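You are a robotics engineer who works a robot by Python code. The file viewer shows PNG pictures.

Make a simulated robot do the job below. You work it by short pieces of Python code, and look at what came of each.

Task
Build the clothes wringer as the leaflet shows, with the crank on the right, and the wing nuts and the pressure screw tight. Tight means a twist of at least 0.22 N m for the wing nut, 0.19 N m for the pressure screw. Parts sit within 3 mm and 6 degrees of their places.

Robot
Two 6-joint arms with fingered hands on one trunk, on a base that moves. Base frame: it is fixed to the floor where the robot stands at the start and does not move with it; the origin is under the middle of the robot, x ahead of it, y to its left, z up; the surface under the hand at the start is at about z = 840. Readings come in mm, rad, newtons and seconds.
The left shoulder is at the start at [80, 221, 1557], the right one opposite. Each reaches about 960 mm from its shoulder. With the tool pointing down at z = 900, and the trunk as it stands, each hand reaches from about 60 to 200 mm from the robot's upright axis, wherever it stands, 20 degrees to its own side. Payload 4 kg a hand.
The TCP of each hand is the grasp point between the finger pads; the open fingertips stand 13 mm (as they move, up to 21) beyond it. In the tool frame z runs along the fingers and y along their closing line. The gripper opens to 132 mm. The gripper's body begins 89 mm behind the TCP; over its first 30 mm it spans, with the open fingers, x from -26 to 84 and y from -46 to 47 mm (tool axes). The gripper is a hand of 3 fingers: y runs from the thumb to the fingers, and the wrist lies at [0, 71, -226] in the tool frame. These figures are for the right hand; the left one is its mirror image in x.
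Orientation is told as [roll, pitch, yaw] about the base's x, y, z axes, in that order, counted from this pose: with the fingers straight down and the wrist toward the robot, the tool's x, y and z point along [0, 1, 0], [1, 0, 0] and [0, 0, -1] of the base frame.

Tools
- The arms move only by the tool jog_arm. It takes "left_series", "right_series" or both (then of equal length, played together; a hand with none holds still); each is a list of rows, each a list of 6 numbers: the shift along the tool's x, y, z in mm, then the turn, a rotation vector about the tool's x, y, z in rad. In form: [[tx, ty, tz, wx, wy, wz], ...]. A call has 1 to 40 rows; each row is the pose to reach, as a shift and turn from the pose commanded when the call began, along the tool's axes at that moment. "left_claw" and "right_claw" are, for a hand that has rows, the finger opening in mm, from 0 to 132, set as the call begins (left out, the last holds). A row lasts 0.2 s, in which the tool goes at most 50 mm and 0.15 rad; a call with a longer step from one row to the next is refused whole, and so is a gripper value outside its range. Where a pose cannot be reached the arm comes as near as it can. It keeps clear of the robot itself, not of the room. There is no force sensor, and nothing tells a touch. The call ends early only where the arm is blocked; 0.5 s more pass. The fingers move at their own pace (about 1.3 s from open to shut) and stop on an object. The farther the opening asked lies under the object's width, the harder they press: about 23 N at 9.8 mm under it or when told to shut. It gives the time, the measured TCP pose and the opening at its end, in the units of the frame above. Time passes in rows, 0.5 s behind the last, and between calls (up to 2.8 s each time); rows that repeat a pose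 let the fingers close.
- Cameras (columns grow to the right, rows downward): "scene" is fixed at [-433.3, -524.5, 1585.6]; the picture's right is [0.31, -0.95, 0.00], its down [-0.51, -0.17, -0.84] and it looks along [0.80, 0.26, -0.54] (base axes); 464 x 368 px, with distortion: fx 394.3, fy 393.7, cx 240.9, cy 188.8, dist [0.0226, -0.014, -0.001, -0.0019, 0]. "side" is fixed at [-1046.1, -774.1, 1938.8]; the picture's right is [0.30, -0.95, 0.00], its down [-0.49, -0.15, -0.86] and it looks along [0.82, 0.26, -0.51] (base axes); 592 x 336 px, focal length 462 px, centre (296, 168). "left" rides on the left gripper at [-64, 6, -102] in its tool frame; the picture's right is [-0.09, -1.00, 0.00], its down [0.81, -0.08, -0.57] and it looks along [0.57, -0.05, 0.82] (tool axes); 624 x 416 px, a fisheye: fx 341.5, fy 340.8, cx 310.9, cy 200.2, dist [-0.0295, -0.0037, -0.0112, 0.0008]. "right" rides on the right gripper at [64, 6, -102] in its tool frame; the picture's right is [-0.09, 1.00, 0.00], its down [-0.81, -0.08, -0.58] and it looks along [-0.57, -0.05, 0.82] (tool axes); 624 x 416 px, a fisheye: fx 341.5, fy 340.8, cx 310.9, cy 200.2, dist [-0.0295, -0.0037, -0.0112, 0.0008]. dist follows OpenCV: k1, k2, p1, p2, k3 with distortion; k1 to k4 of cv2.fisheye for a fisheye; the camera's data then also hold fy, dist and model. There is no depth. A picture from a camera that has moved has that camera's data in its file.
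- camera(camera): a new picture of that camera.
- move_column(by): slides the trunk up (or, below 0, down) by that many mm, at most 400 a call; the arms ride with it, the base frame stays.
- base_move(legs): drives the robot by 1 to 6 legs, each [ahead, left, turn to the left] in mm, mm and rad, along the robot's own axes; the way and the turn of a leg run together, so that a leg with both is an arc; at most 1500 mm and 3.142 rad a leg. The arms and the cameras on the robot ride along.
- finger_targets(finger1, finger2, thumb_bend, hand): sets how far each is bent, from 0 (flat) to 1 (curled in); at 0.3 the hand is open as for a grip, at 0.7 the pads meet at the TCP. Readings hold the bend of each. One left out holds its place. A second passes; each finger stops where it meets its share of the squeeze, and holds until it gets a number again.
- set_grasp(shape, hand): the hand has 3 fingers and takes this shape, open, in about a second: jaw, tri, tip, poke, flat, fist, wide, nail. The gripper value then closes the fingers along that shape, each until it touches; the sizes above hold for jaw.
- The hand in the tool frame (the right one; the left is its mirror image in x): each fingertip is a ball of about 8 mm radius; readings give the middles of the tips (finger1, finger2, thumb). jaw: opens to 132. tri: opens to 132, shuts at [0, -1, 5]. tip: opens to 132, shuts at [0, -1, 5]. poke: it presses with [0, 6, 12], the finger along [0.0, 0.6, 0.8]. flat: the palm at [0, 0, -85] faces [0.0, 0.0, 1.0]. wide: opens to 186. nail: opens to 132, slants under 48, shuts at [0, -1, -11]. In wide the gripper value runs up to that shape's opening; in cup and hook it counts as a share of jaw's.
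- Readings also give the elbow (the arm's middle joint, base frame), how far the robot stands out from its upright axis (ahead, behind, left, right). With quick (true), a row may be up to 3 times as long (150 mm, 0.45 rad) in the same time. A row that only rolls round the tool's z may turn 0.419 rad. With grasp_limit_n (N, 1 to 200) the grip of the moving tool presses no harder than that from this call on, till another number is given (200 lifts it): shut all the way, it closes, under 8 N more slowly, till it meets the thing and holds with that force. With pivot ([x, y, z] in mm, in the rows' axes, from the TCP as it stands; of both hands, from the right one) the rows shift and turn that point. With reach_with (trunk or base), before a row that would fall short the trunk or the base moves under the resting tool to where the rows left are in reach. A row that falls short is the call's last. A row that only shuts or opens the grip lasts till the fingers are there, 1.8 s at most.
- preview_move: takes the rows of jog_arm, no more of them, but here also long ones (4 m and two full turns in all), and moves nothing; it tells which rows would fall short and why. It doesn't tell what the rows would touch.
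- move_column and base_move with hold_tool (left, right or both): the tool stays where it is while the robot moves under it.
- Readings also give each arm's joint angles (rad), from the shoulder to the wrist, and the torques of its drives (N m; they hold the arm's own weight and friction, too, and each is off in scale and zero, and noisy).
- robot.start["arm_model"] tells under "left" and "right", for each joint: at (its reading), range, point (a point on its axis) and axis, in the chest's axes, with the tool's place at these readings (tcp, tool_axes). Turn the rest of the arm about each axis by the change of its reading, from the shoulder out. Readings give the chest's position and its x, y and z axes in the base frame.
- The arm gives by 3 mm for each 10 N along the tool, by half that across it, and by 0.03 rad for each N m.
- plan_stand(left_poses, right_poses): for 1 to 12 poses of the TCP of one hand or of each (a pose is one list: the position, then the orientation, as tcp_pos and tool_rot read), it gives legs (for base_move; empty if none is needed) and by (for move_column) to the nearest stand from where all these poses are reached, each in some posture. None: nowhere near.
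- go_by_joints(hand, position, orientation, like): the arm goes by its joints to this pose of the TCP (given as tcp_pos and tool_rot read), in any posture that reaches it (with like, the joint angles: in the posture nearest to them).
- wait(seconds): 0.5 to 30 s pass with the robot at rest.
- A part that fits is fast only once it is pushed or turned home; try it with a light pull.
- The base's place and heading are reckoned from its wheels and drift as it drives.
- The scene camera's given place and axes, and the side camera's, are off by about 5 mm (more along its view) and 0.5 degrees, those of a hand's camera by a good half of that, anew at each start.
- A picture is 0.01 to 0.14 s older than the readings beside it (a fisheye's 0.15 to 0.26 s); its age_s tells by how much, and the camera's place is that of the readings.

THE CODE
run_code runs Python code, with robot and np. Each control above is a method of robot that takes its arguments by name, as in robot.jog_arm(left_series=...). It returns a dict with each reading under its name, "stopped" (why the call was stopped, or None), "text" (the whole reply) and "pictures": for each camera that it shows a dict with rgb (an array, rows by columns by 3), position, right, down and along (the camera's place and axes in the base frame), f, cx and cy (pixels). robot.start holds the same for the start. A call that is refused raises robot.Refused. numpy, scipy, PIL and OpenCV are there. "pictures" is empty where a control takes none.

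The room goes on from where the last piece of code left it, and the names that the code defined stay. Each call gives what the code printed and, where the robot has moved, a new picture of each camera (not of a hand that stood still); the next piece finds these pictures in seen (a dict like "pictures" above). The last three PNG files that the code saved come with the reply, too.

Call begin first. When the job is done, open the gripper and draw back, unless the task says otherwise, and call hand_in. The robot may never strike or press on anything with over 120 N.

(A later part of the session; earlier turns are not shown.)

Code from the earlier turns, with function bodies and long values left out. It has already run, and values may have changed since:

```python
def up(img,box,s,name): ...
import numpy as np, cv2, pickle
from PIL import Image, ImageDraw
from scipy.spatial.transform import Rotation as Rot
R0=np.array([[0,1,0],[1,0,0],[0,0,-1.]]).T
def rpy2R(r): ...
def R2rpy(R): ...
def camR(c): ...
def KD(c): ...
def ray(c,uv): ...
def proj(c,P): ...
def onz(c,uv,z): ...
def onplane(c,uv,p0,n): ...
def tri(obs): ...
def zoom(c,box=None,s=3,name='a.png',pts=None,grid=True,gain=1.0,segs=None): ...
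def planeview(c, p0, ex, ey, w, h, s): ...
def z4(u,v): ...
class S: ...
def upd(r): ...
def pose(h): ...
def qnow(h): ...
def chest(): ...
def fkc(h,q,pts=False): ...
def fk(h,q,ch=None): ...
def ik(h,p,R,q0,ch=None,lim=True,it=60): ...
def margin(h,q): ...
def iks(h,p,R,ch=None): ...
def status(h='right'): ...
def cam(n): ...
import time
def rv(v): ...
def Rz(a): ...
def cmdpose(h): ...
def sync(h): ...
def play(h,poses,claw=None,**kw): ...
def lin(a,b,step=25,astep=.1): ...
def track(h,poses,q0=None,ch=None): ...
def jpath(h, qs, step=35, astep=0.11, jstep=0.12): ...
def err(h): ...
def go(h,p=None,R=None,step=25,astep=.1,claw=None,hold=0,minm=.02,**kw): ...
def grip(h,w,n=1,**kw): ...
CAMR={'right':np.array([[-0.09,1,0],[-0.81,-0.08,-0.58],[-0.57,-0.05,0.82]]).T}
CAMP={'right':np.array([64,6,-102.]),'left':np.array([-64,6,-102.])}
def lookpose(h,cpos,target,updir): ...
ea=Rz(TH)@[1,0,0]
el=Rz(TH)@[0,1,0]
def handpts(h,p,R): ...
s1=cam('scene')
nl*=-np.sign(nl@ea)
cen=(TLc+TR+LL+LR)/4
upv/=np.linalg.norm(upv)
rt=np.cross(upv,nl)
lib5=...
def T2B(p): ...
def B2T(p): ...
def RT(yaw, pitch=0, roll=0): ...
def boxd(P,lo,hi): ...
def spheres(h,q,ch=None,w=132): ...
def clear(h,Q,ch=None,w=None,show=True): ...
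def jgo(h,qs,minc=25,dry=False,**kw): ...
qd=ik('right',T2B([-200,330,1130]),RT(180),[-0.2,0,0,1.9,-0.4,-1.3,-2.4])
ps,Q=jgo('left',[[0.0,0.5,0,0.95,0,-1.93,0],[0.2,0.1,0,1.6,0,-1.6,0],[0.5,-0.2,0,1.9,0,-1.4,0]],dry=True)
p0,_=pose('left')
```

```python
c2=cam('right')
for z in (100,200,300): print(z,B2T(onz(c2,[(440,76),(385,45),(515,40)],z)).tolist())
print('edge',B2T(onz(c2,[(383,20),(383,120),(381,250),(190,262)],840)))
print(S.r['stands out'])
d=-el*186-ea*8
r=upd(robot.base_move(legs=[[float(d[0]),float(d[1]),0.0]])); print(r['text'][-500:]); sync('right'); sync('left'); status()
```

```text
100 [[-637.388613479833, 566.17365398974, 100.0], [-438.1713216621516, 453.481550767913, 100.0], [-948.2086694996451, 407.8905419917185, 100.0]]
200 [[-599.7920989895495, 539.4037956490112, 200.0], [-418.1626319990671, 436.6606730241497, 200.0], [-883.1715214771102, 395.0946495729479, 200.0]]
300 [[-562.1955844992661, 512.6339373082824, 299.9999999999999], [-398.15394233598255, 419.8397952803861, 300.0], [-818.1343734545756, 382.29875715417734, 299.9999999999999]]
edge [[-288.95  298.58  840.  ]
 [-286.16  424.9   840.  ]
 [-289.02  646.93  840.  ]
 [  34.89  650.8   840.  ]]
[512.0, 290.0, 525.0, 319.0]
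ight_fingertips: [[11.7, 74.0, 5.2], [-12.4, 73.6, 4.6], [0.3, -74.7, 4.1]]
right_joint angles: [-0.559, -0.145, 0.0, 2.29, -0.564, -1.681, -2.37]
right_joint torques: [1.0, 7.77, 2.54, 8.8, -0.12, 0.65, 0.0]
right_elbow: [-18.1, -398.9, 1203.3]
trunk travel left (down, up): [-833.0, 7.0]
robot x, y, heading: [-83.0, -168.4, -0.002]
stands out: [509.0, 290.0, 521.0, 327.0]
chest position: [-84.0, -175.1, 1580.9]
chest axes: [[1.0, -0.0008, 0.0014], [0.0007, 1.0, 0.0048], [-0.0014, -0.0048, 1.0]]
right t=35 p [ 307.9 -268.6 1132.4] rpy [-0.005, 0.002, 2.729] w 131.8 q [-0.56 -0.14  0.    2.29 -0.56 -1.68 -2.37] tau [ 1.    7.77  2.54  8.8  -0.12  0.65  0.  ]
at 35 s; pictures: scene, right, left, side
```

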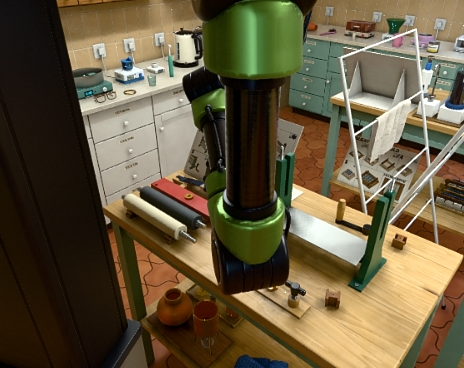

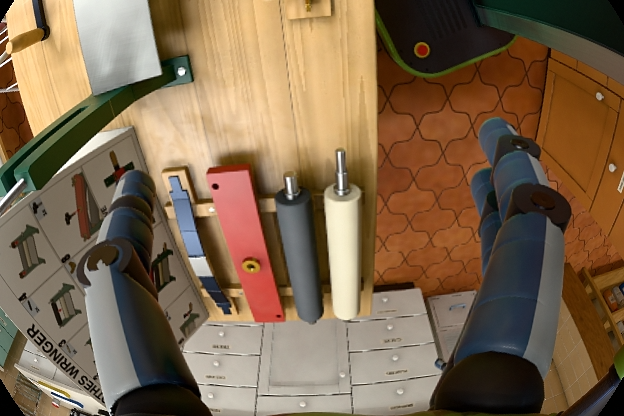

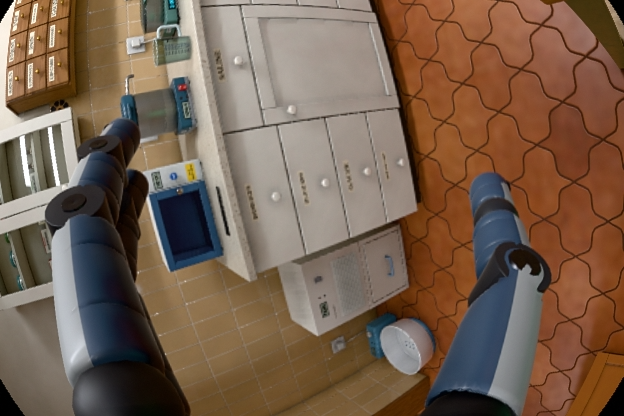

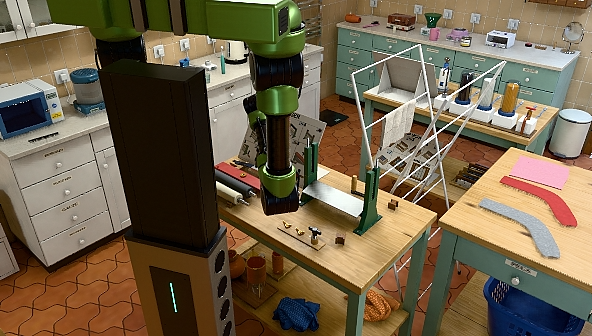

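```python
lib6=r'''
def plan(h,targets,step=30,astep=.11):
    a=cmdpose(h); ps=[]
    for b in targets: ps+=lin(a,b,step,astep); a=b
    return ps,track(h,ps)
def mv(h,targets,minc=20,ign=(),step=30,astep=.11,claw=None,hold=0,minm=3,show=False,**kw):
    if isinstance(targets,tuple): targets=[targets]
    ps,Q=plan(h,targets,step,astep)
    if Q is None: raise Exception('no ik')
    c=clear(h,Q,w=max(claw or 0,S.r[h+'_width']),show=show)
    bad={k:round(v) for k,v in c.items() if k not in ign and v<(minm if k=='lim' else minc)}
    if bad: raise Exception('too close %s'%bad)
    r=play(h,ps+[ps[-1]]*hold,claw,**kw)
    if not S.ok: raise Exception('move fell short')
    return r
def TP(a,l,z,yaw=180,pitch=0,roll=0): return (T2B([a,l,z]),RT(yaw,pitch,roll))
def chk(h,targets,q0=None,start=None):
    q=qnow(h) if q0 is None else q0; a=start or cmdpose(h)
    for b in targets:
        Q=track(h,lin(a,b,30,.11),q)
        if Q is None: print(B2T(b[0]),'no ik'); continue
        c=clear(h,Q,show=False); k=min((k for k in c if k!='lim'),key=c.get)
        print(B2T(b[0]),Q[-1],'lim %d'%c['lim'],k,int(c[k])); q=Q[-1]; a=b
def snap(h='right',wait=True):
    c=cam(h); S.n=getattr(S,'n',0)+1; c['id']=S.n; c['hand']=h; c['q']=qnow(h); S.pics[S.n]=c; return c
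def tstat(h='right'):
    p,R=pose(h); e=err(h)
    print(h,'t=%.0f'%S.r['clock'],'T',B2T(p),'err',e[0]@Rz(S.TH),np.degrees(e[1]@Rz(S.TH)),'w',S.r[h+'_width'],'q',qnow(h),'tau',np.array(S.r[h+'_joint torques']))
'''
open('lib6.py','w').write(lib6); exec(lib6); S.pics={}
print(B2T(chest()[0]))
V1=[TP(-120,100,1190,170),TP(-20,110,1190,180),TP(30,20,1190,170),TP(-10,-60,1190,165),TP(-10,-180,1190,150),TP(-90,-180,1190,120,-10),TP(-130,-130,1170,90,-20),TP(-130,0,1170,90,-20),TP(-130,140,1170,90,-20)]
chk('right',V1)
```

```text
[-610.31   61.8  1580.9 ]
[-120.  100. 1190.] [-0.29  0.08  0.    2.24 -0.53 -1.79 -2.53] lim 21 postL 58
[ -20.  110. 1190.] [-0.13  0.26  0.    1.99 -0.34 -1.63 -2.73] lim 25 postL 60
[  30.   20. 1190.] [ 0.08  0.29  0.    1.94 -0.32 -1.61 -2.75] lim 24 postL 73
[ -10.  -60. 1190.] [ 0.23  0.16  0.    2.13 -0.28 -1.64 -2.82] lim 18 postR 74
[ -10. -180. 1190.] [ 0.5   0.17  0.    2.12 -0.28 -1.64 -2.83] lim 17 postR 62
[ -90. -180. 1190.] [ 0.54  0.11  0.    2.23 -0.45 -1.97 -2.48] lim 3 postR 71
[-130. -130. 1170.] [ 0.51  0.02  0.    2.28 -0.45 -2.22 -1.95] lim -20 postR 84
[-130.    0. 1170.] [ 0.11  0.05  0.    2.24 -0.48 -2.34 -1.6 ] lim -33 postR 88
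[-130.  140. 1170.] [-0.22  0.2   0.    2.05 -0.43 -2.42 -1.24] lim -40 postL 99
at 35 s; pictures: none, as the robot has not moved
```

```python
V1=[TP(-120,100,1190,170),TP(-20,110,1190,180),TP(30,20,1190,170),TP(-10,-60,1190,165),TP(-10,-180,1190,150),TP(-70,-180,1190,130,0,-15),TP(-100,-130,1160,100,0,-35),TP(-100,0,1160,100,0,-35),TP(-100,140,1160,100,0,-35)]
chk('right',V1)
ids=[]
for v in V1:
    mv('right',v,hold=2); c=snap(); ids.append(c['id']); tstat()
def sheet(cs,name,cols=3,s=1):
    ims=[c['rgb'] if isinstance(c,dict) else np.array(c) for c in cs]
    while len(ims)%cols: ims.append(np.zeros_like(ims[0]))
    im=Image.fromarray(np.vstack([np.hstack(ims[i:i+cols]) for i in range(0,len(ims),cols)]))
    if s!=1: im=im.resize((int(im.width*s),int(im.height*s)),Image.BICUBIC)
    im.save(name)
sheet([S.pics[i] for i in ids],'a.png')
```

```text
[-120.  100. 1190.] [-0.29  0.08  0.    2.24 -0.53 -1.79 -2.53] lim 21 postL 58
[ -20.  110. 1190.] [-0.13  0.26  0.    1.99 -0.34 -1.63 -2.73] lim 25 postL 60
[  30.   20. 1190.] [ 0.08  0.29  0.    1.94 -0.32 -1.61 -2.75] lim 24 postL 73
[ -10.  -60. 1190.] [ 0.23  0.16  0.    2.13 -0.28 -1.64 -2.82] lim 18 postR 74
[ -10. -180. 1190.] [ 0.5   0.17  0.    2.12 -0.28 -1.64 -2.83] lim 17 postR 62
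[ -70. -180. 1190.] [ 0.59 -0.05  0.    2.36 -0.27 -1.61 -2.47] lim 20 postR 70
[-100. -130. 1160.] [ 0.29 -0.38  0.    2.44 -0.68 -1.45 -1.53] lim 12 postR 67
[-100.   -0. 1160.] [-0.22 -0.24  0.    2.33 -0.92 -1.79 -1.24] lim 13 postR 54
[-100.  140. 1160.] [-0.54  0.03  0.    2.06 -1.02 -2.01 -1.08] lim 0 postL 70
right t=36 T [-120.    106.44 1191.8 ] err [-0.    6.44  1.8 ] [-0.02 -0.11  0.21] w 131.8 q [-0.29  0.07  0.    2.26 -0.53 -1.8  -2.53] tau [ 1.73 10.5   2.42  8.39 -0.07  0.88 -0.1 ]
right t=38 T [ -18.6   116.77 1188.9 ] err [ 1.4   6.77 -1.1 ] [-0.06  0.34  0.06] w 131.8 q [-0.13  0.26  0.    2.01 -0.34 -1.64 -2.73] tau [ 2.26 13.46  2.25  9.16  0.21  0.92 -0.13]
right t=39 T [  29.92   24.38 1189.8 ] err [-0.08  4.38 -0.2 ] [-0.3   0.29  0.09] w 131.8 q [ 0.09  0.28  0.    1.97 -0.31 -1.62 -2.77] tau [ 1.51 15.09  2.28  9.35  0.05  0.74 -0.01]
right t=40 T [  -8.69  -57.33 1190.9 ] err [1.31 2.67 0.9 ] [0.13 0.03 0.22] w 131.8 q [ 0.25  0.16  0.    2.15 -0.27 -1.65 -2.83] tau [ 2.17 11.65  2.35  9.12  0.09  0.74 -0.14]
right t=42 T [  -9.49 -174.43 1190.  ] err [0.51 5.57 0.  ] [-0.36  0.07  0.09] w 131.8 q [ 0.52  0.17  0.    2.13 -0.27 -1.64 -2.83] tau [ 2.12 12.08  2.17  8.94  0.28  0.76 -0.12]
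right t=43 T [ -68.58 -174.15 1191.8 ] err [1.42 5.85 1.8 ] [-0.32 -0.06  0.21] w 131.8 q [ 0.61 -0.05  0.    2.37 -0.25 -1.61 -2.48] tau [ 1.61  8.02  2.38  8.94  0.22  0.85 -0.08]
right t=45 T [-100.1  -123.99 1159.2 ] err [-0.1   6.01 -0.8 ] [-0.17 -0.04 -0.21] w 131.8 q [ 0.3  -0.39  0.    2.45 -0.68 -1.44 -1.53] tau [ 2.08  1.19  2.29  9.34 -0.01  1.08  0.1 ]
right t=47 T [ -98.19    5.5  1160.5 ] err [1.81 5.5  0.5 ] [-0.24  0.07 -0.21] w 131.8 q [-0.22 -0.25  0.    2.34 -0.92 -1.79 -1.24] tau [ 1.67  4.64  2.25  9.26 -0.27  0.69  0.04]
Traceback (most recent call last):
  File "code19", line 6, in <module>
    mv('right',v,hold=2); c=snap(); ids.append(c['id']); tstat()
    ~~^^^^^^^^^^^^^^^^^^
Exception: too close {'lim': 0}
at 47 s; pictures: scene, right, left, side
```

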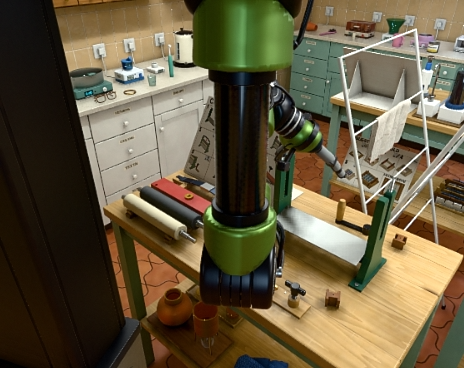

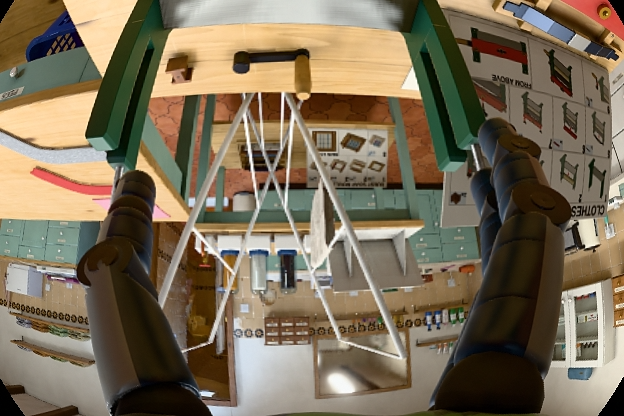

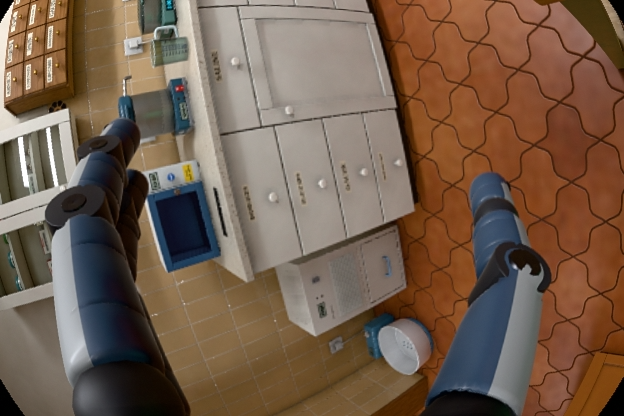

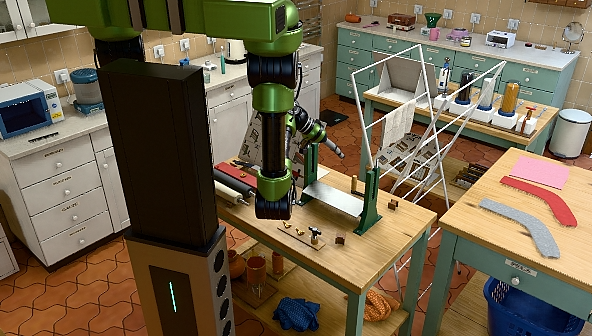

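```python
def sheet(cs,name,cols=3,s=1):
    ims=[c['rgb'] if isinstance(c,dict) else np.array(c) for c in cs]
    while len(ims)%cols: ims.append(np.zeros_like(ims[0]))
    im=Image.fromarray(np.vstack([np.hstack(ims[i:i+cols]) for i in range(0,len(ims),cols)]))
    if s!=1: im=im.resize((int(im.width*s),int(im.height*s)),Image.BICUBIC)
    im.save(name)
sheet([S.pics[i] for i in ids],'a.png')
for i in range(5):
    upd(robot.wait(seconds=0.7)); tstat(); print(S.r['chest position'],S.r['robot x, y, heading'])
for i in ids:
    c=S.pics[i]; p,R=c['tool']; print(R.T@(c['position']-p),np.degrees(Rot.from_matrix(R.T@camR(c)@CAMR['right'].T).as_rotvec()))
```

```text
right t=48 T [ -98.19    5.5  1160.3 ] err [1.81 5.5  0.3 ] [-0.29 -0.   -0.21] w 131.8 q [-0.22 -0.25  0.    2.34 -0.92 -1.79 -1.24] tau [ 2.15  4.26  2.32  9.25 -0.24  0.85  0.12]
[-79.2, -167.1, 1579.0] [-83.0, -168.3, -0.002]
right t=48 T [ -98.06    5.44 1160.1 ] err [1.94 5.44 0.1 ] [-0.29 -0.   -0.21] w 131.8 q [-0.22 -0.25  0.    2.34 -0.91 -1.79 -1.24] tau [ 2.12  4.45  2.42  9.3  -0.36  0.77  0.08]
[-79.2, -167.2, 1579.0] [-83.0, -168.3, -0.002]
right t=49 T [ -98.06    5.44 1160.1 ] err [1.94 5.44 0.1 ] [-0.29 -0.   -0.21] w 131.8 q [-0.22 -0.25  0.    2.34 -0.91 -1.79 -1.24] tau [ 1.87  4.21  2.47  9.2  -0.33  0.73  0.07]
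[-79.3, -167.2, 1579.0] [-83.0, -168.3, -0.002]
right t=50 T [ -98.06    5.44 1160.1 ] err [1.94 5.44 0.1 ] [-0.29 -0.   -0.21] w 131.8 q [-0.22 -0.25  0.    2.34 -0.91 -1.79 -1.24] tau [ 1.8   4.28  2.34  9.33 -0.37  0.72  0.04]
[-79.3, -167.2, 1579.0] [-83.0, -168.3, -0.002]
right t=50 T [ -98.06    5.44 1160.1 ] err [1.94 5.44 0.1 ] [-0.29 -0.   -0.21] w 131.8 q [-0.22 -0.25  0.    2.34 -0.91 -1.79 -1.24] tau [ 1.63  4.43  2.47  9.26 -0.33  0.73  0.06]
[-79.3, -167.2, 1579.0] [-83.0, -168.3, -0.002]
[  64.41    5.98 -101.41] [-0.07  0.15  0.15]
[  65.77    7.24 -102.49] [-0.02  0.27  0.1 ]
[  64.08    6.49 -101.09] [-0.05 -0.01  0.16]
[  62.59    6.14 -101.12] [-0.1   0.04  0.14]
[  63.79    5.25 -100.73] [-0.12 -0.03  0.11]
[  63.84    5.93 -100.74] [-0.09  0.07  0.22]
[  63.43    4.66 -104.02] [-0.06  0.18  0.05]
[  64.51    6.24 -102.08] [-0.   -0.05  0.11]
at 50 s; pictures: scene, side, a.png
```

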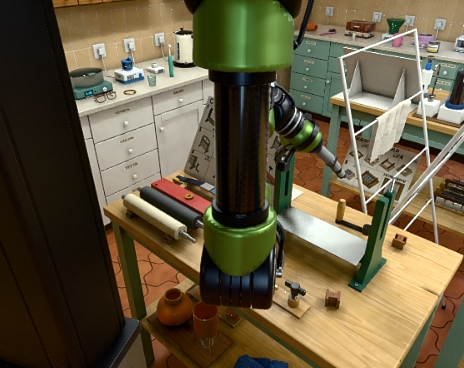

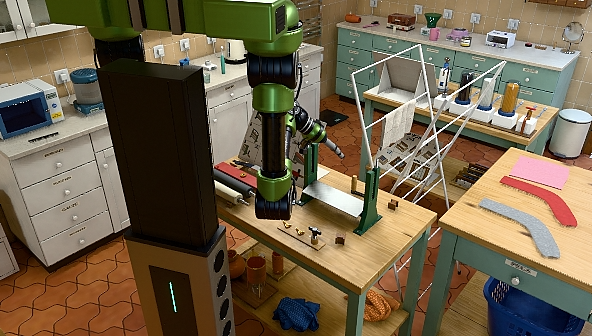

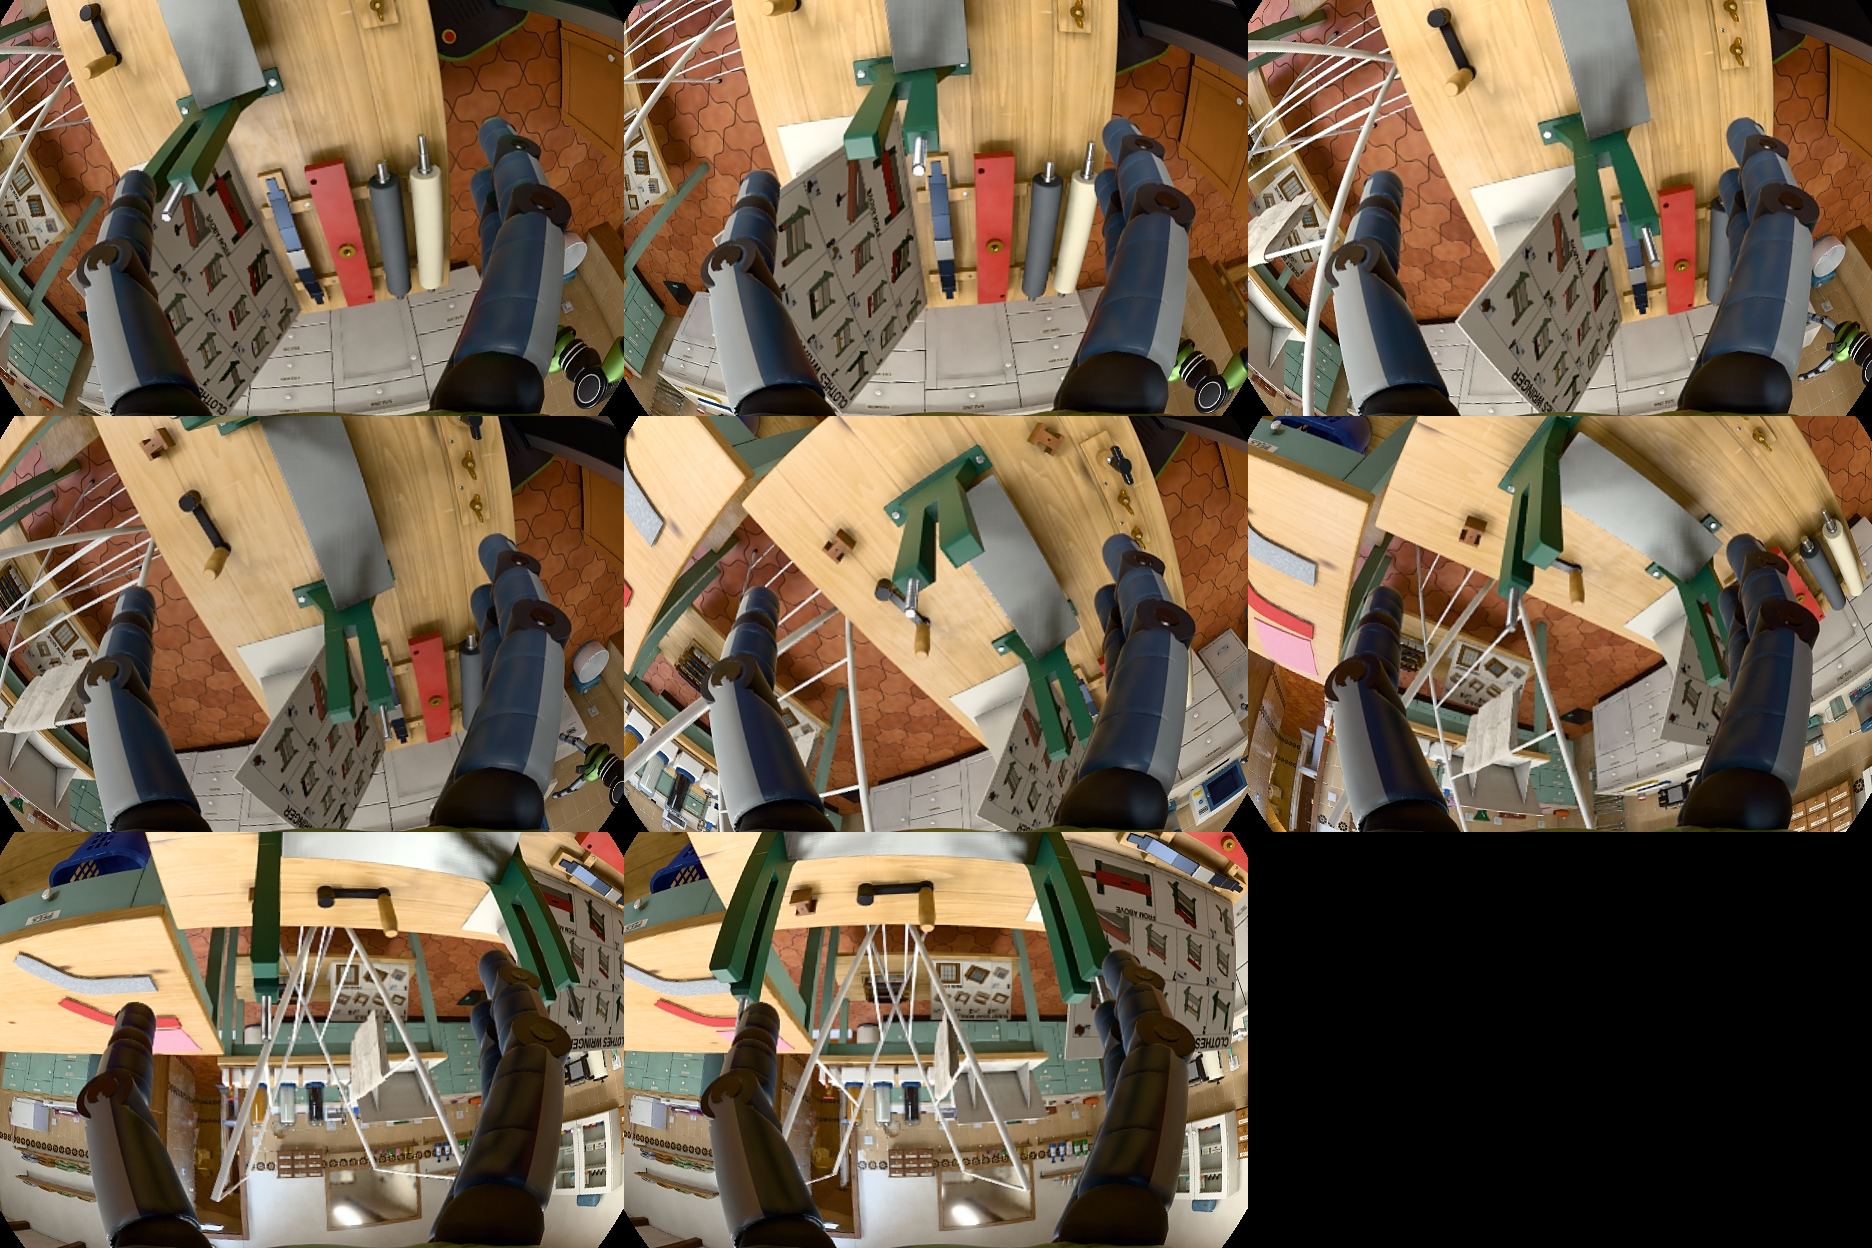

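```python
r=robot.camera(camera='right'); print(r.keys(), r['text'][:300])
for i,v in zip(ids,V1):
    c=S.pics[i]; Rc=camR(c); Rt=Rc@CAMR['right'].T; pt=c['position']-Rt@CAMP['right']
    print(i,'cam-derived minus cmd',(pt-v[0])@Rz(S.TH),np.degrees(Rot.from_matrix(Rt@v[1].T).as_rotvec()@Rz(S.TH)),' reading minus cmd',(c['tool'][0]-v[0])@Rz(S.TH),np.degrees(Rot.from_matrix(c['tool'][1]@v[1].T).as_rotvec()@Rz(S.TH)))
for k in range(3):
    c=cam('right'); print(c['position'],c['along'],c['right'],pose('right')[0],S.r['clock'])
```

```text
dict_keys(['stopped', 'text', 'taken', 'pictures']) taken
1 cam-derived minus cmd [-0.07  5.75  1.03] [-0.16 -0.02  0.06]  reading minus cmd [-0.    6.44  1.8 ] [-0.02 -0.11  0.21]
2 cam-derived minus cmd [ 0.24  4.52 -0.89] [-0.32  0.36 -0.04]  reading minus cmd [ 1.4   6.77 -1.1 ] [-0.06  0.34  0.06]
3 cam-derived minus cmd [-0.48  4.38 -1.1 ] [-0.28  0.34 -0.07]  reading minus cmd [-0.08  4.38 -0.2 ] [-0.3   0.29  0.09]
4 cam-derived minus cmd [ 1.48  4.   -0.02] [0.12 0.14 0.09]  reading minus cmd [1.31 2.67 0.9 ] [0.13 0.03 0.22]
5 cam-derived minus cmd [ 1.21  5.46 -1.24] [-0.27  0.16 -0.02]  reading minus cmd [0.51 5.57 0.  ] [-0.36  0.07  0.09]
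6 cam-derived minus cmd [1.8  5.95 0.51] [-0.26  0.09  0.02]  reading minus cmd [1.42 5.85 1.8 ] [-0.32 -0.06  0.21]
7 cam-derived minus cmd [-0.71  4.6   0.84] [-0.12  0.15 -0.22]  reading minus cmd [-0.1   6.01 -0.8 ] [-0.17 -0.04 -0.21]
8 cam-derived minus cmd [1.36 5.54 0.37] [-0.17  0.03 -0.3 ]  reading minus cmd [1.81 5.5  0.5 ] [-0.24  0.07 -0.21]
[ 255.2 -400.2 1206.9] [ 0.9  -0.28 -0.34] [0.31 0.95 0.05] [ 362.4 -432.6 1160.1] 50.3
[ 255.2 -400.2 1206.9] [ 0.9  -0.28 -0.34] [0.31 0.95 0.05] [ 362.4 -432.6 1160.1] 50.3
[ 255.2 -400.2 1206.9] [ 0.9  -0.28 -0.34] [0.31 0.95 0.05] [ 362.4 -432.6 1160.1] 50.3
at 50 s; pictures: none, as the robot has not moved
```

```python
lib7=r'''
from scipy.optimize import least_squares
from scipy.sparse import lil_matrix
sift=cv2.SIFT_create(nfeatures=5000,contrastThreshold=0.012)
def handmask(c):
    m=np.ones((416,624),np.uint8)*255
    if c.get('mask') is not None: return c['mask']
    polys=[[(112,165),(158,165),(160,280),(215,416),(95,416),(70,260)],[(465,110),(520,110),(578,200),(555,416),(420,416),(465,280)]]
    for p in polys:
        p=np.array(p)
        if c['hand']=='left': p[:,0]=622-p[:,0]
        cv2.fillPoly(m,[p],0)
    m[405:]=0
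    return m
def feats(c):
    if 'kp' not in c:
        g=cv2.cvtColor(c['rgb'],cv2.COLOR_RGB2GRAY); g=cv2.resize(g,None,fx=2,fy=2,interpolation=cv2.INTER_CUBIC)
        kp,de=sift.detectAndCompute(g,cv2.resize(handmask(c),None,fx=2,fy=2,interpolation=cv2.INTER_NEAREST))
        c['kp']=(np.array([k.pt for k in kp])-0.25+.5)/2-.5; de=np.sqrt(de/np.maximum(de.sum(1,keepdims=True),1e-6)); c['de']=de.astype(np.float32)
        c['rays']=ray(c,c['kp'])@camR(c)
    return c['kp'],c['de']
def matchpair(a,b,tol=.02):
    feats(a); feats(b)
    da=a['rays']@camR(a).T; db=b['rays']@camR(b).T; t=b['position']-a['position']; t=t/np.linalg.norm(t)
    n=np.cross(t,da); n/=np.linalg.norm(n,axis=1)[:,None]
    E=np.abs(n@db.T)<tol
    E&=(da@t)[:,None]>(db@t)[None]-tol
    D=np.sqrt(np.maximum(2-2*a['de']@b['de'].T,0)); D[~E]=9
    j=D.argmin(1); d1=D[np.arange(len(D)),j]; D2=D.copy(); D2[np.arange(len(D)),j]=9; d2=D2.min(1)
    ok=(d1<.72*d2)&(d1<.42)&(D.argmin(0)[j]==np.arange(len(D)))
    return [(i,j[i]) for i in np.where(ok)[0]]
def tracks(cs,minlen=3):
    par={}
    def f(x):
        while par.setdefault(x,x)!=x: x=par[x]
        return x
    for i in range(len(cs)):
        for j in range(i+1,len(cs)):
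            if np.linalg.norm(cs[i]['position']-cs[j]['position'])<5: continue
            for u,v in matchpair(cs[i],cs[j]): par[f((i,u))]=f((j,v))
    G={}
    for x in list(par): G.setdefault(f(x),[]).append(x)
    return [g for g in G.values() if len(g)>=minlen and len({i for i,_ in g})==len(g)]
def ortho(R): return Rot.from_matrix(R).as_matrix()
def withpose(c,p,R):
    d=dict(c); d['position']=np.array(p); d['right'],d['down'],d['along']=R.T; return d
def bundle(cs,sp=.8,sr=.002,it=12,spx=.5,mount0=None,verbose=True,maxd=3500):
    T=tracks(cs); X=[]; ob=[]
    for g in T:
        P,res=tri([(cs[i],cs[i]['kp'][k]) for i,k in g])
        dist=np.linalg.norm(P-cs[g[0][0]]['position'])
        if np.abs(res).max()<6 and 60<dist<maxd:
            for i,k in g: ob.append((i,len(X),k))
            X.append(P)
    X=np.array(X); ob=np.array(ob); n=len(cs)
    obs=np.array([cs[i]['rays'][k] for i,_,k in ob])
    e1=np.cross([0,1,0],obs); e1/=np.linalg.norm(e1,axis=1)[:,None]; e2=np.cross(obs,e1); B=np.stack([e1,e2],1)*341/spx
    P0=np.array([c['position'] for c in cs]); Rc0=np.array([ortho(camR(c)) for c in cs])
    hs=np.array([0 if c['hand']=='right' else 1 for c in cs])
    x=np.zeros(12+6*n)
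    sig=np.r_[[3,3,3,.006,.006,.006]*2,[sp,sp,sp,sr,sr,sr]*n]
    def cams(x):
        m=x[:12].reshape(2,6)[hs]; d=x[12:].reshape(n,6)+m
        return P0+np.einsum('nij,nj->ni',Rc0,d[:,:3]),Rc0@Rot.from_rotvec(d[:,3:]).as_matrix()
    ci=ob[:,0]; pi=ob[:,1]
    for k in range(it):
        P,Rr=cams(x); q=np.einsum('nji,nj->ni',Rr[ci],X[pi]-P[ci]); d=np.linalg.norm(q,axis=1); u=q/d[:,None]
        r=np.einsum('nij,nj->ni',B,u); e=np.linalg.norm(r,axis=1)
        w=np.sqrt(1/(1+(e/(6 if k<3 else 1.5))**2))
        Jq=B@((np.eye(3)-u[:,:,None]*u[:,None])/d[:,None,None])*w[:,None,None]; r=r*w[:,None]
        JX=Jq@Rr[ci].transpose(0,2,1)
        sk=np.zeros((len(q),3,3)); sk[:,0,1]=-q[:,2]; sk[:,0,2]=q[:,1]; sk[:,1,0]=q[:,2]; sk[:,1,2]=-q[:,0]; sk[:,2,0]=-q[:,1]; sk[:,2,1]=q[:,0]
        Jc=np.concatenate([-Jq,Jq@sk],2)
        U=np.zeros((n,6,6)); np.add.at(U,ci,Jc.transpose(0,2,1)@Jc); gc=np.zeros((n,6)); np.add.at(gc,ci,np.einsum('nij,ni->nj',Jc,r))
        V=np.zeros((len(X),3,3))+np.eye(3)*1e-6; np.add.at(V,pi,JX.transpose(0,2,1)@JX); gx=np.zeros((len(X),3)); np.add.at(gx,pi,np.einsum('nij,ni->nj',JX,r))
        W=np.zeros((len(X),n,6,3)); W[pi,ci]=Jc.transpose(0,2,1)@JX; W=W.reshape(len(X),6*n,3); Vi=np.linalg.inv(V); WV=W@Vi
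        H=-np.einsum('pik,pjk->ij',WV,W,optimize=True); g=gc.ravel()-np.einsum('pik,pk->i',WV,gx)
        for i in range(n): H[6*i:6*i+6,6*i:6*i+6]+=U[i]
        A=np.zeros((6*n,12+6*n)); A[:,12:]=np.eye(6*n)
        for i in range(n): A[6*i:6*i+6,6*hs[i]:6*hs[i]+6]=np.eye(6)
        HH=A.T@H@A+np.diag(1/sig**2); dx=-np.linalg.solve(HH,A.T@g+x/sig**2); x+=dx
        X=X-np.einsum('pij,pj->pi',Vi,gx+np.einsum('pik,i->pk',W,A@dx))
    sd=np.sqrt(np.diag(np.linalg.inv(HH)))
    if verbose:
        print('points',len(X),'obs',len(ob),'median px',np.median(e)*spx)
        for k in sorted(set(hs)): print('mount',x[6*k:6*k+3],np.degrees(x[6*k+3:6*k+6]),'+-',sd[6*k:6*k+3],np.degrees(sd[6*k+3:6*k+6]))
        for i in range(n): print(cs[i]['id'],(ci==i).sum(),x[12+6*i:15+6*i],np.degrees(x[15+6*i:18+6*i]))
    P,Rr=cams(x)
    return [withpose(c,P[i],Rr[i]) for i,c in enumerate(cs)],x,X,ob
'''
open('lib7.py','w').write(lib7); exec(lib7)
t0=time.time(); cs,x,X,ob=bundle([S.pics[i] for i in ids]); print(time.time()-t0)
```

```text
points 599 obs 2061 median px 0.23489974787765835
mount [-0.21 -1.33 -0.49] [-0.21  0.05 -0.14] +- [1.29 1.99 1.55] [0.1  0.13 0.11]
1 365 [ 0.42  0.03 -0.43] [-0.02  0.04 -0.03]
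2 340 [1.1  0.84 0.11] [-0.05 -0.09  0.21]
3 354 [-1.39 -0.49 -1.06] [-0.02  0.05  0.01]
4 348 [0.17 1.09 0.66] [-0.12  0.   -0.11]
5 166 [-0.11 -0.11  0.04] [ 0.1  -0.11  0.1 ]
6 126 [ 0.37 -0.32 -0.66] [-0.04  0.06 -0.05]
7 145 [ 1.1  -0.34  0.78] [ 0.1   0.08 -0.09]
8 217 [-1.68 -0.79  0.53] [ 0.03 -0.04 -0.05]
27.62367033958435
at 50 s; pictures: none, as the robot has not moved
```

```python
def nudge_cmd(h,dp,dr=(0,0,0)):
    p,R=cmdpose(h); S.cmd[h]=(p+Rz(S.TH)@np.array(dp,float),rv(Rz(S.TH)@np.radians(dr))@R)
nudge_cmd('right',[0.7,5.2,0],[-.19,.1,0])
def snap(h='right',wait=.6):
    if wait: upd(robot.wait(seconds=wait))
    c=cam(h); S.n=getattr(S,'n',0)+1; c['id']=S.n; c['hand']=h; c['q']=qnow(h); c['cmd']=cmdpose(h); c['width']=S.r[h+'_width']; S.pics[S.n]=c; return c
Xt=B2T(X); sel=(Xt[:,2]>900)&(Xt[:,0]>150)&(Xt[:,0]<600)&(np.abs(Xt[:,1])<400); print(Xt[sel][:40])
V2=[TP(-140,-60,1140,130,0,-10),TP(-160,-150,1020,140,0,0),TP(-160,-150,960,140,0,5),TP(-170,-40,990,160,0,0),TP(-170,60,1000,170,0,0),TP(-200,190,990,180,0,0),TP(-230,215,950,180,0,-15),TP(-130,280,1010,180),TP(-130,440,1010,180),TP(-200,520,1000,180),TP(-150,420,1050,140),TP(-150,300,1050,120,0,-10)]
chk('right',V2)
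```

```text
[[ 159.73   42.2   908.42]
 [ 153.31  388.2  1039.89]
 [ 528.81  104.46 1036.57]
 [ 158.39   17.89  919.79]
 [ 159.24   18.05  919.29]
 [ 171.59  217.51 1075.32]
 [ 170.85  222.81 1073.15]
 [ 168.86  216.86 1067.44]
 [ 162.91  230.92 1061.68]
 [ 151.61  246.44 1040.6 ]
 [ 167.79  304.09 1075.28]
 [ 167.93  311.89 1065.85]
 [ 158.96  285.7  1052.63]
 [ 158.96  285.7  1052.63]
 [ 162.39  222.54 1059.07]
 [ 157.33  279.22 1047.31]
 [ 152.65  257.51 1038.38]
 [ 157.47  253.8  1027.13]
 [ 523.39   96.28  969.57]
 [ 166.37   17.68  914.23]]
[-140.  -60. 1140.] [ 0.12 -0.26  0.    2.41 -0.57 -1.67 -2.11] lim 15 postR 50
[-160. -150. 1020.] [ 0.42 -0.39  0.    2.15 -0.45 -1.22 -2.42] lim 19 postR 49
[-160. -150.  960.] [ 0.36 -0.35  0.    1.94 -0.56 -1.15 -2.31] lim 51 small 29
[-170.  -40.  990.] [ 0.03 -0.4   0.    2.07 -0.49 -1.16 -2.33] lim 49 tray 9
[-170.   60. 1000.] [-0.27 -0.29  0.    2.01 -0.54 -1.28 -2.24] lim 50 tray 30
[-200.  190.  990.] [-0.6  -0.1   0.    1.82 -0.59 -1.35 -2.1 ] lim 58 tray 36
[-230.  215.  950.] [-0.63 -0.22  0.    1.79 -0.55 -1.06 -1.86] lim 74 parts 34
[-130.  280. 1010.] [-0.58  0.2   0.    1.52 -0.58 -1.34 -2.13] lim 66 parts 42
[-130.  440. 1010.] [-0.72  0.66  0.    0.81 -0.67 -1.22 -1.85] lim 66 parts 90
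[-200.  520. 1000.] no ik
[-150.  420. 1050.] [-0.75  0.73  0.    0.8  -0.67 -1.73 -1.33] lim 28 parts 96
[-150.  300. 1050.] [-0.68  0.33  0.    1.45 -0.73 -1.97 -1.17] lim 4 postL 98
at 50 s; pictures: none, as the robot has not moved
```

```python
V2=[TP(-150,-60,1140,130,0,-10),TP(-170,-150,1020,140,0,0),TP(-170,-150,965,140,0,5),TP(-195,-50,1000,160,0,0),TP(-185,60,1010,170,0,0),TP(-200,190,990,180,0,0),TP(-230,215,950,180,0,-15),TP(-130,280,1010,180),TP(-130,440,1010,180),TP(-150,420,1050,140),TP(-150,300,1050,125,0,-10)]
ids2=[]
for v in V2:
    mv('right',v); c=snap(); ids2.append(c['id']); tstat()
sheet([S.pics[i] for i in ids2[:6]],'a.png'); sheet([S.pics[i] for i in ids2[6:]],'b.png')
```

```text
right t=53 T [-148.79  -58.87 1141.4 ] err [1.21 1.13 1.4 ] [0.14 0.01 0.1 ] w 131.8 q [ 0.11 -0.3   0.    2.44 -0.57 -1.66 -2.1 ] tau [ 1.94  3.33  2.26  9.23 -0.05  0.76  0.04]
right t=56 T [-167.74 -149.53 1020.7 ] err [2.26 0.47 0.7 ] [ 0.03  0.12 -0.22] w 131.8 q [ 0.43 -0.41  0.    2.17 -0.45 -1.21 -2.42] tau [ 1.78  1.59  2.54  9.94 -0.01  0.71 -0.07]
right t=57 T [-166.89 -149.49  966.7 ] err [3.11 0.51 1.7 ] [-0.05 -0.26 -0.1 ] w 131.8 q [ 0.37 -0.38  0.    1.98 -0.56 -1.15 -2.31] tau [ 1.82  1.71  2.2   9.78 -0.12  0.57 -0.11]
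right t=59 T [-193.6   -49.82  999.6 ] err [ 1.4   0.18 -0.4 ] [ 0.17  0.12 -0.22] w 131.8 q [ 0.04 -0.48  0.    2.15 -0.48 -1.15 -2.33] tau [ 1.97  0.47  2.23 10.   -0.02  0.67 -0.07]
right t=61 T [-183.23   59.9  1010.  ] err [ 1.77 -0.1   0.  ] [ 0.03  0.17 -0.02] w 131.8 q [-0.31 -0.32  0.    2.07 -0.54 -1.31 -2.23] tau [ 2.06  2.89  2.39  9.99 -0.07  0.64 -0.07]
right t=64 T [-197.9   191.83  989.  ] err [ 2.1   1.83 -1.  ] [-0.17  0.11 -0.11] w 131.8 q [-0.6  -0.1   0.    1.82 -0.59 -1.35 -2.1 ] tau [ 1.48  7.24  2.22 10.3  -0.21  0.42 -0.02]
right t=65 T [-228.42  216.33  950.4 ] err [1.58 1.33 0.4 ] [-0.33  0.   -0.11] w 131.8 q [-0.63 -0.22  0.    1.79 -0.56 -1.06 -1.85] tau [ 2.05  5.23  2.32  9.89 -0.04  0.64 -0.04]
right t=68 T [-128.65  280.88 1009.1 ] err [ 1.35  0.88 -0.9 ] [-0.23 -0.11 -0.17] w 131.8 q [-0.58  0.2   0.    1.53 -0.59 -1.34 -2.12] tau [ 1.5  13.51  2.57  9.86 -0.22  0.42 -0.09]
right t=70 T [-128.72  440.51 1010.5 ] err [1.28 0.51 0.5 ] [-0.23 -0.11 -0.17] w 131.8 q [-0.73  0.65  0.    0.84 -0.67 -1.23 -1.85] tau [ 1.88 21.32  2.4   9.69 -0.22  0.36 -0.08]
right t=73 T [-150.54  419.58 1049.1 ] err [-0.54 -0.42 -0.9 ] [-0.06 -0.25  0.01] w 131.8 q [-0.75  0.71  0.    0.84 -0.68 -1.74 -1.33] tau [ 2.01 22.61  2.31  9.61 -0.21  0.01 -0.12]
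right t=75 T [-148.78  300.11 1052.9 ] err [1.22 0.11 2.9 ] [-0.05  0.07  0.11] w 131.8 q [-0.68  0.3   0.    1.49 -0.74 -1.92 -1.25] tau [ 2.06 16.38  2.44  9.3  -0.18  0.25 -0.07]
at 75 s; pictures: scene, right, side, a.png, b.png
```

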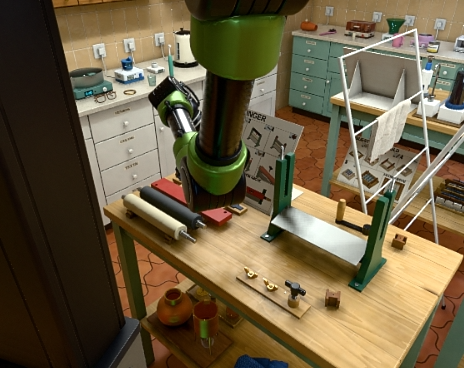

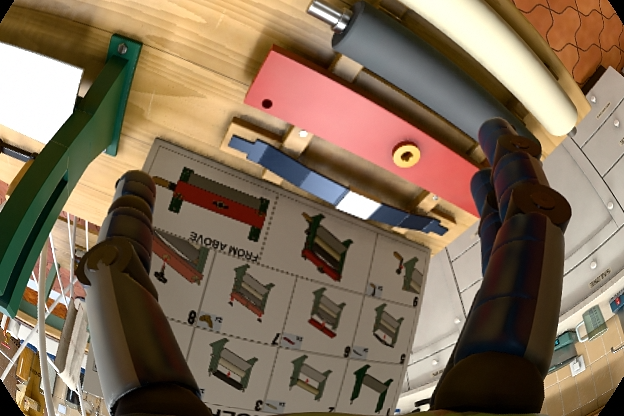

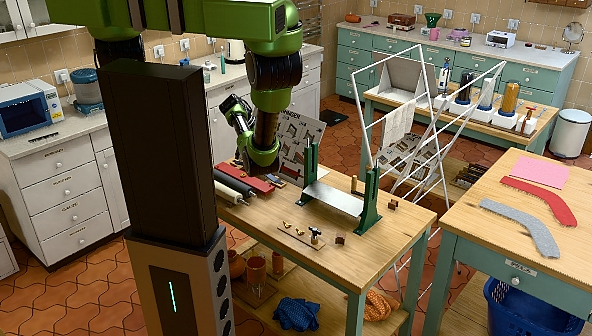

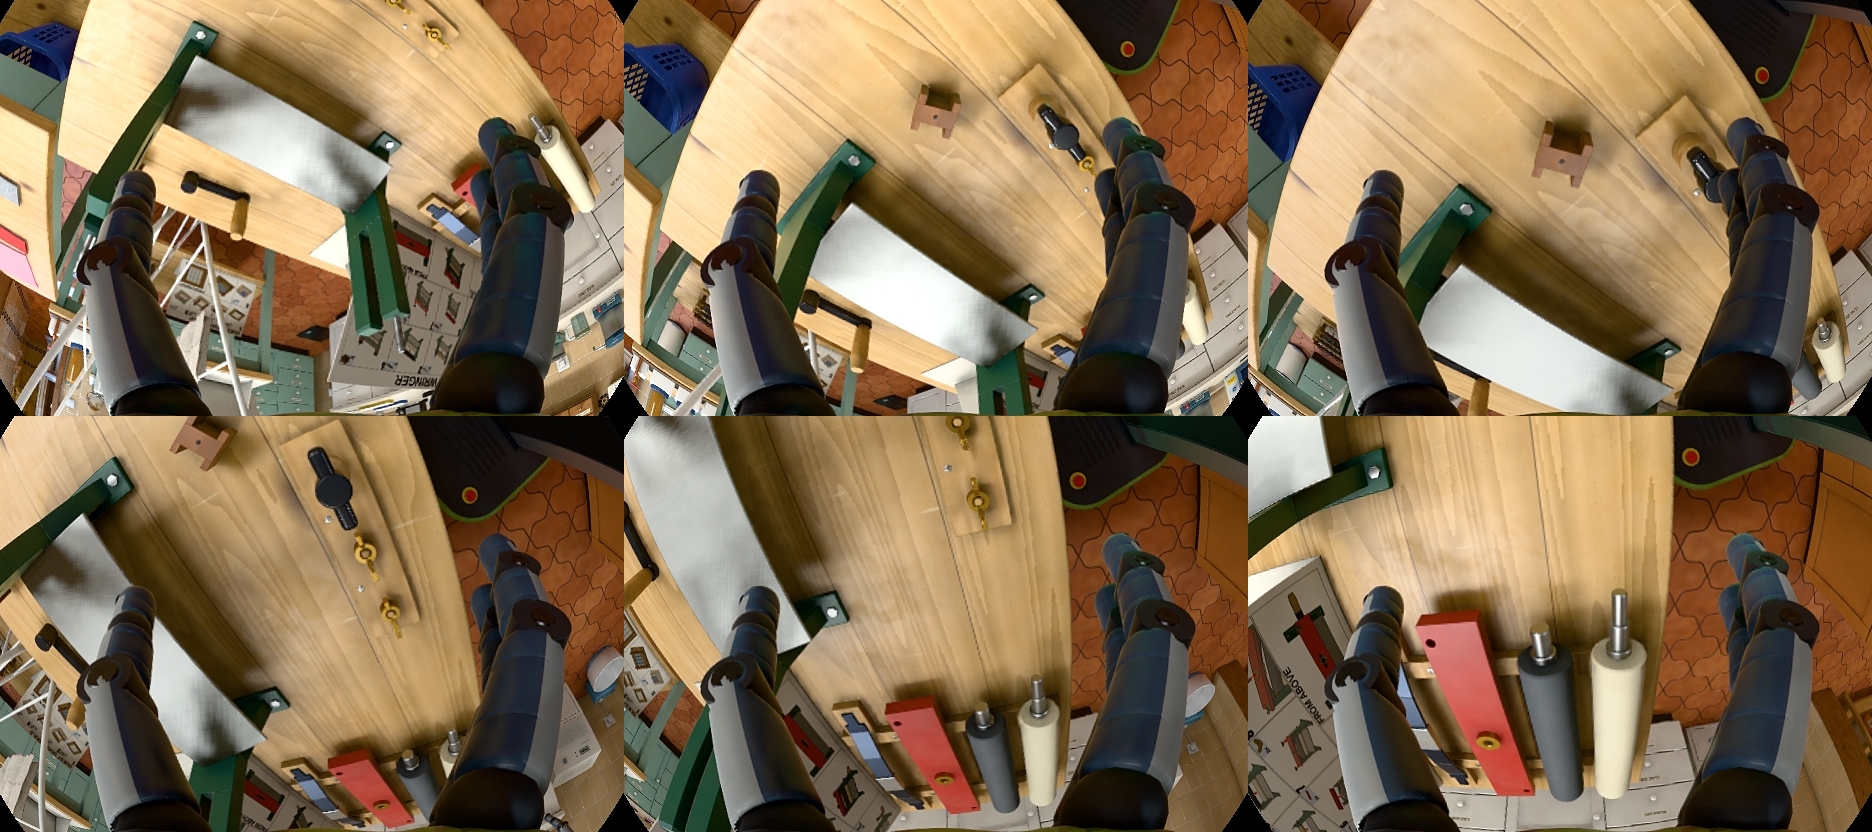

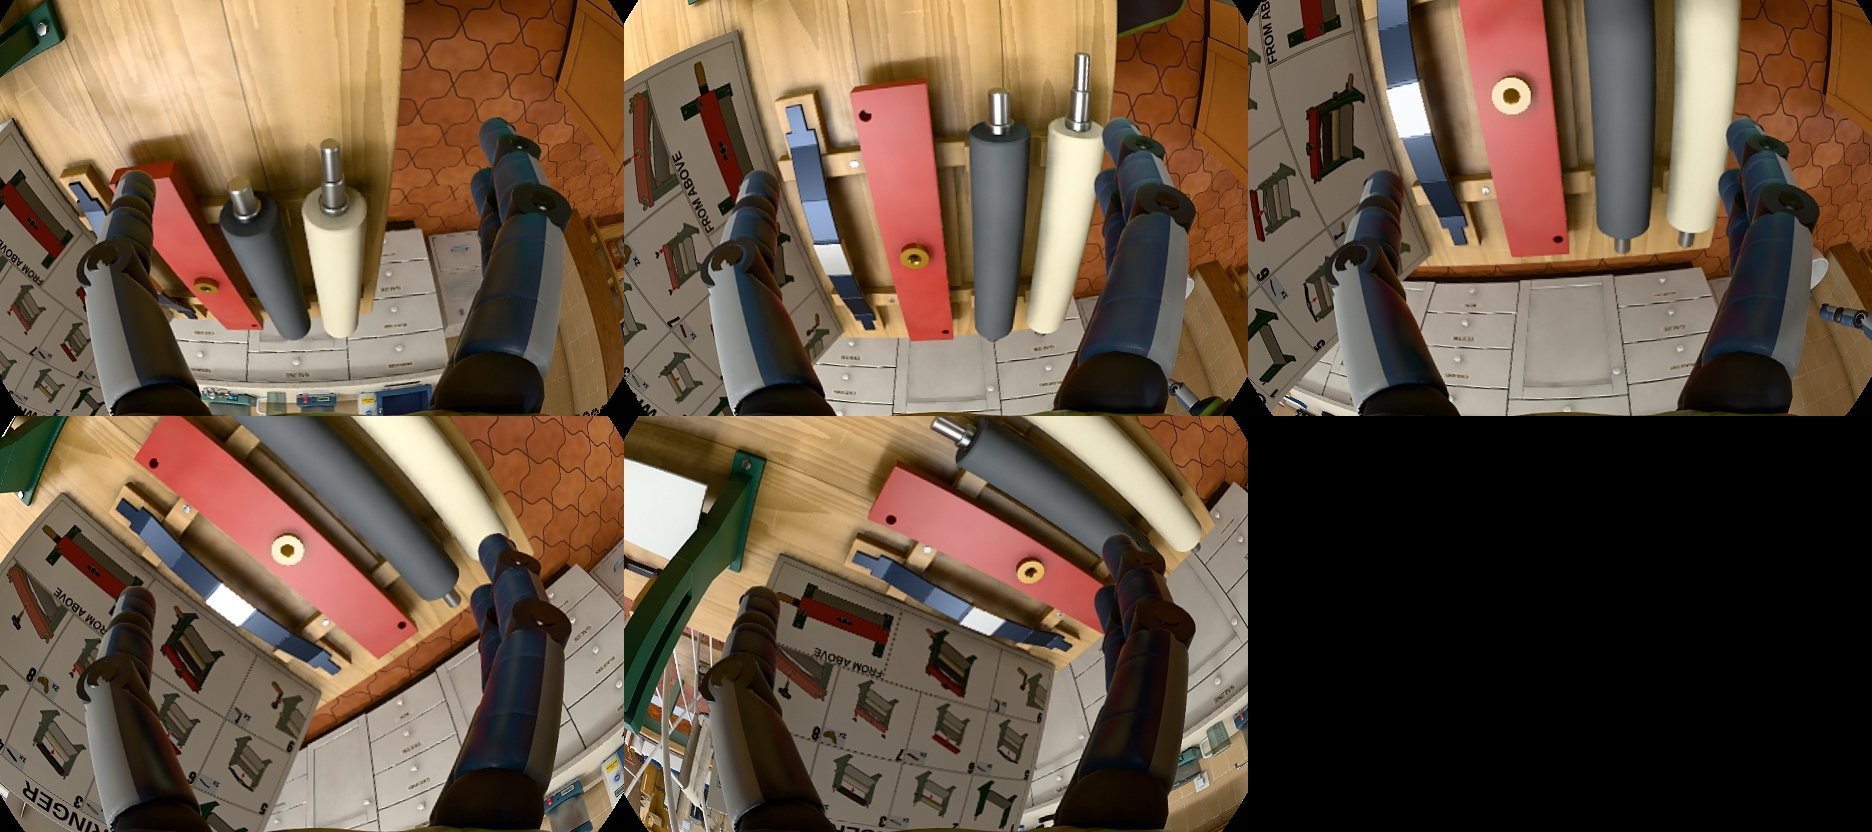

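```python
lib8=r'''
S.mc={}
def matchpair(a,b,tol=.02):
    key=(a['id'],b['id'])
    if key in S.mc: return S.mc[key]
    feats(a); feats(b)
    da=(a['rays']@camR(a).T).astype(np.float32); db=(b['rays']@camR(b).T).astype(np.float32); t=b['position']-a['position']; t=(t/np.linalg.norm(t)).astype(np.float32)
    n=np.cross(t,da); n/=np.linalg.norm(n,axis=1)[:,None]
    I,J=np.nonzero(np.abs(n@db.T)<tol)
    m=np.cross(n,da)  # keep those on the right side of the epipolar line
    k=((da@t)[I]>(db@t)[J]-tol)&(np.einsum('ij,ij->i',np.cross(n,t)[I],db[J])>-tol); I=I[k]; J=J[k]
    Sm=(a['de']@b['de'].T)[I,J]; k=Sm>.8; I=I[k]; J=J[k]; d=np.sqrt(np.maximum(2-2*Sm[k],0))
    o=np.lexsort((d,I)); I=I[o]; J=J[o]; d=d[o]
    out=[]
    if len(I):
        bj=np.full(len(db),9.); np.minimum.at(bj,J,d)
        first=np.r_[True,I[1:]!=I[:-1]]; d2=np.where(np.r_[I[1:]==I[:-1],False],np.r_[d[1:],9],.63)
        ok=first&(d<.72*d2)&(d<.42)&(d<=bj[J]); out=list(zip(I[ok],J[ok]))
    S.mc[key]=out
    return out
'''
open('lib8.py','w').write(lib8); exec(lib8)
t0=time.time(); cs,x,X,ob=bundle([S.pics[i] for i in ids+ids2]); print(time.time()-t0)
C={c['id']:c for c in cs}
Xt=B2T(X); sel=(np.abs(Xt[:,2]-840)<4)&(np.abs(Xt[:,0])<270)&(Xt[:,1]>-300)&(Xt[:,1]<600); A=np.c_[Xt[sel,:2],np.ones(sel.sum())]
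print(sel.sum(),np.linalg.lstsq(A,Xt[sel,2],rcond=None)[0]*[1000,1000,1],np.median(Xt[sel,2]))
```

```text
points 1843 obs 7118 median px 0.2557675022085881
mount [-0.54  0.27 -1.99] [-0.12  0.15 -0.21] +- [0.6  0.95 0.93] [0.05 0.05 0.05]
1 597 [ 0.98 -0.2  -0.4 ] [-0.    0.02 -0.04]
2 484 [1.56 0.74 0.04] [-0.04 -0.08  0.21]
3 389 [-1.31 -0.65 -1.32] [-0.    0.06 -0.01]
4 383 [0.1  0.93 0.13] [-0.09  0.   -0.14]
5 229 [-0.59 -0.49 -0.53] [ 0.11 -0.13  0.06]
6 262 [-0.01 -0.77 -1.1 ] [-0.06  0.03 -0.08]
7 268 [ 0.88 -0.78  1.01] [ 0.05  0.04 -0.05]
8 346 [-1.72 -0.9   0.57] [-0.   -0.08 -0.04]
9 445 [-0.15  0.63  0.77] [-0.01 -0.04 -0.02]
10 303 [-0.18  0.11  0.23] [-0.05 -0.05  0.01]
11 243 [0.67 0.3  0.04] [0.05 0.15 0.04]
12 307 [0.24 0.79 0.13] [ 0.04 -0.06 -0.05]
13 426 [-0.44  0.7  -0.03] [0.08 0.08 0.04]
14 508 [-0.42 -0.58  0.22] [-0.    0.07  0.02]
15 492 [-0.26  0.39  0.09] [-0.07  0.06  0.11]
16 464 [-0.4   0.23  0.38] [-0.01  0.06 -0.06]
17 278 [ 0.71 -0.22 -0.39] [-0.07 -0.01 -0.08]
18 313 [0.34 0.22 0.69] [-0.06 -0.12  0.07]
19 381 [-0.06 -0.44 -0.67] [ 0.13  0.01 -0.01]
54.112223863601685
141 [  1.57   2.88 838.84] 838.5275749529305
at 75 s; pictures: none, as the robot has not moved
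```

```python
def zat(c,PT,half=50,s=8,gain=1.3,**kw):
    u,v=proj(c,T2B(PT))[0]; u=int(round(u)); v=int(round(v))
    return zoom(c,(u-half,v-half,u+half,v+half),s,None,gain=gain,**kw)
sheet([zat(C[i],[0,140,1095],55,7) for i in (1,2,3,9)],'a.png',2)
sheet([zat(C[i],[0,-140,1095],55,7) for i in (5,6,7,8)],'b.png',2)
```

```text
at 75 s; pictures: a.png, b.png
```

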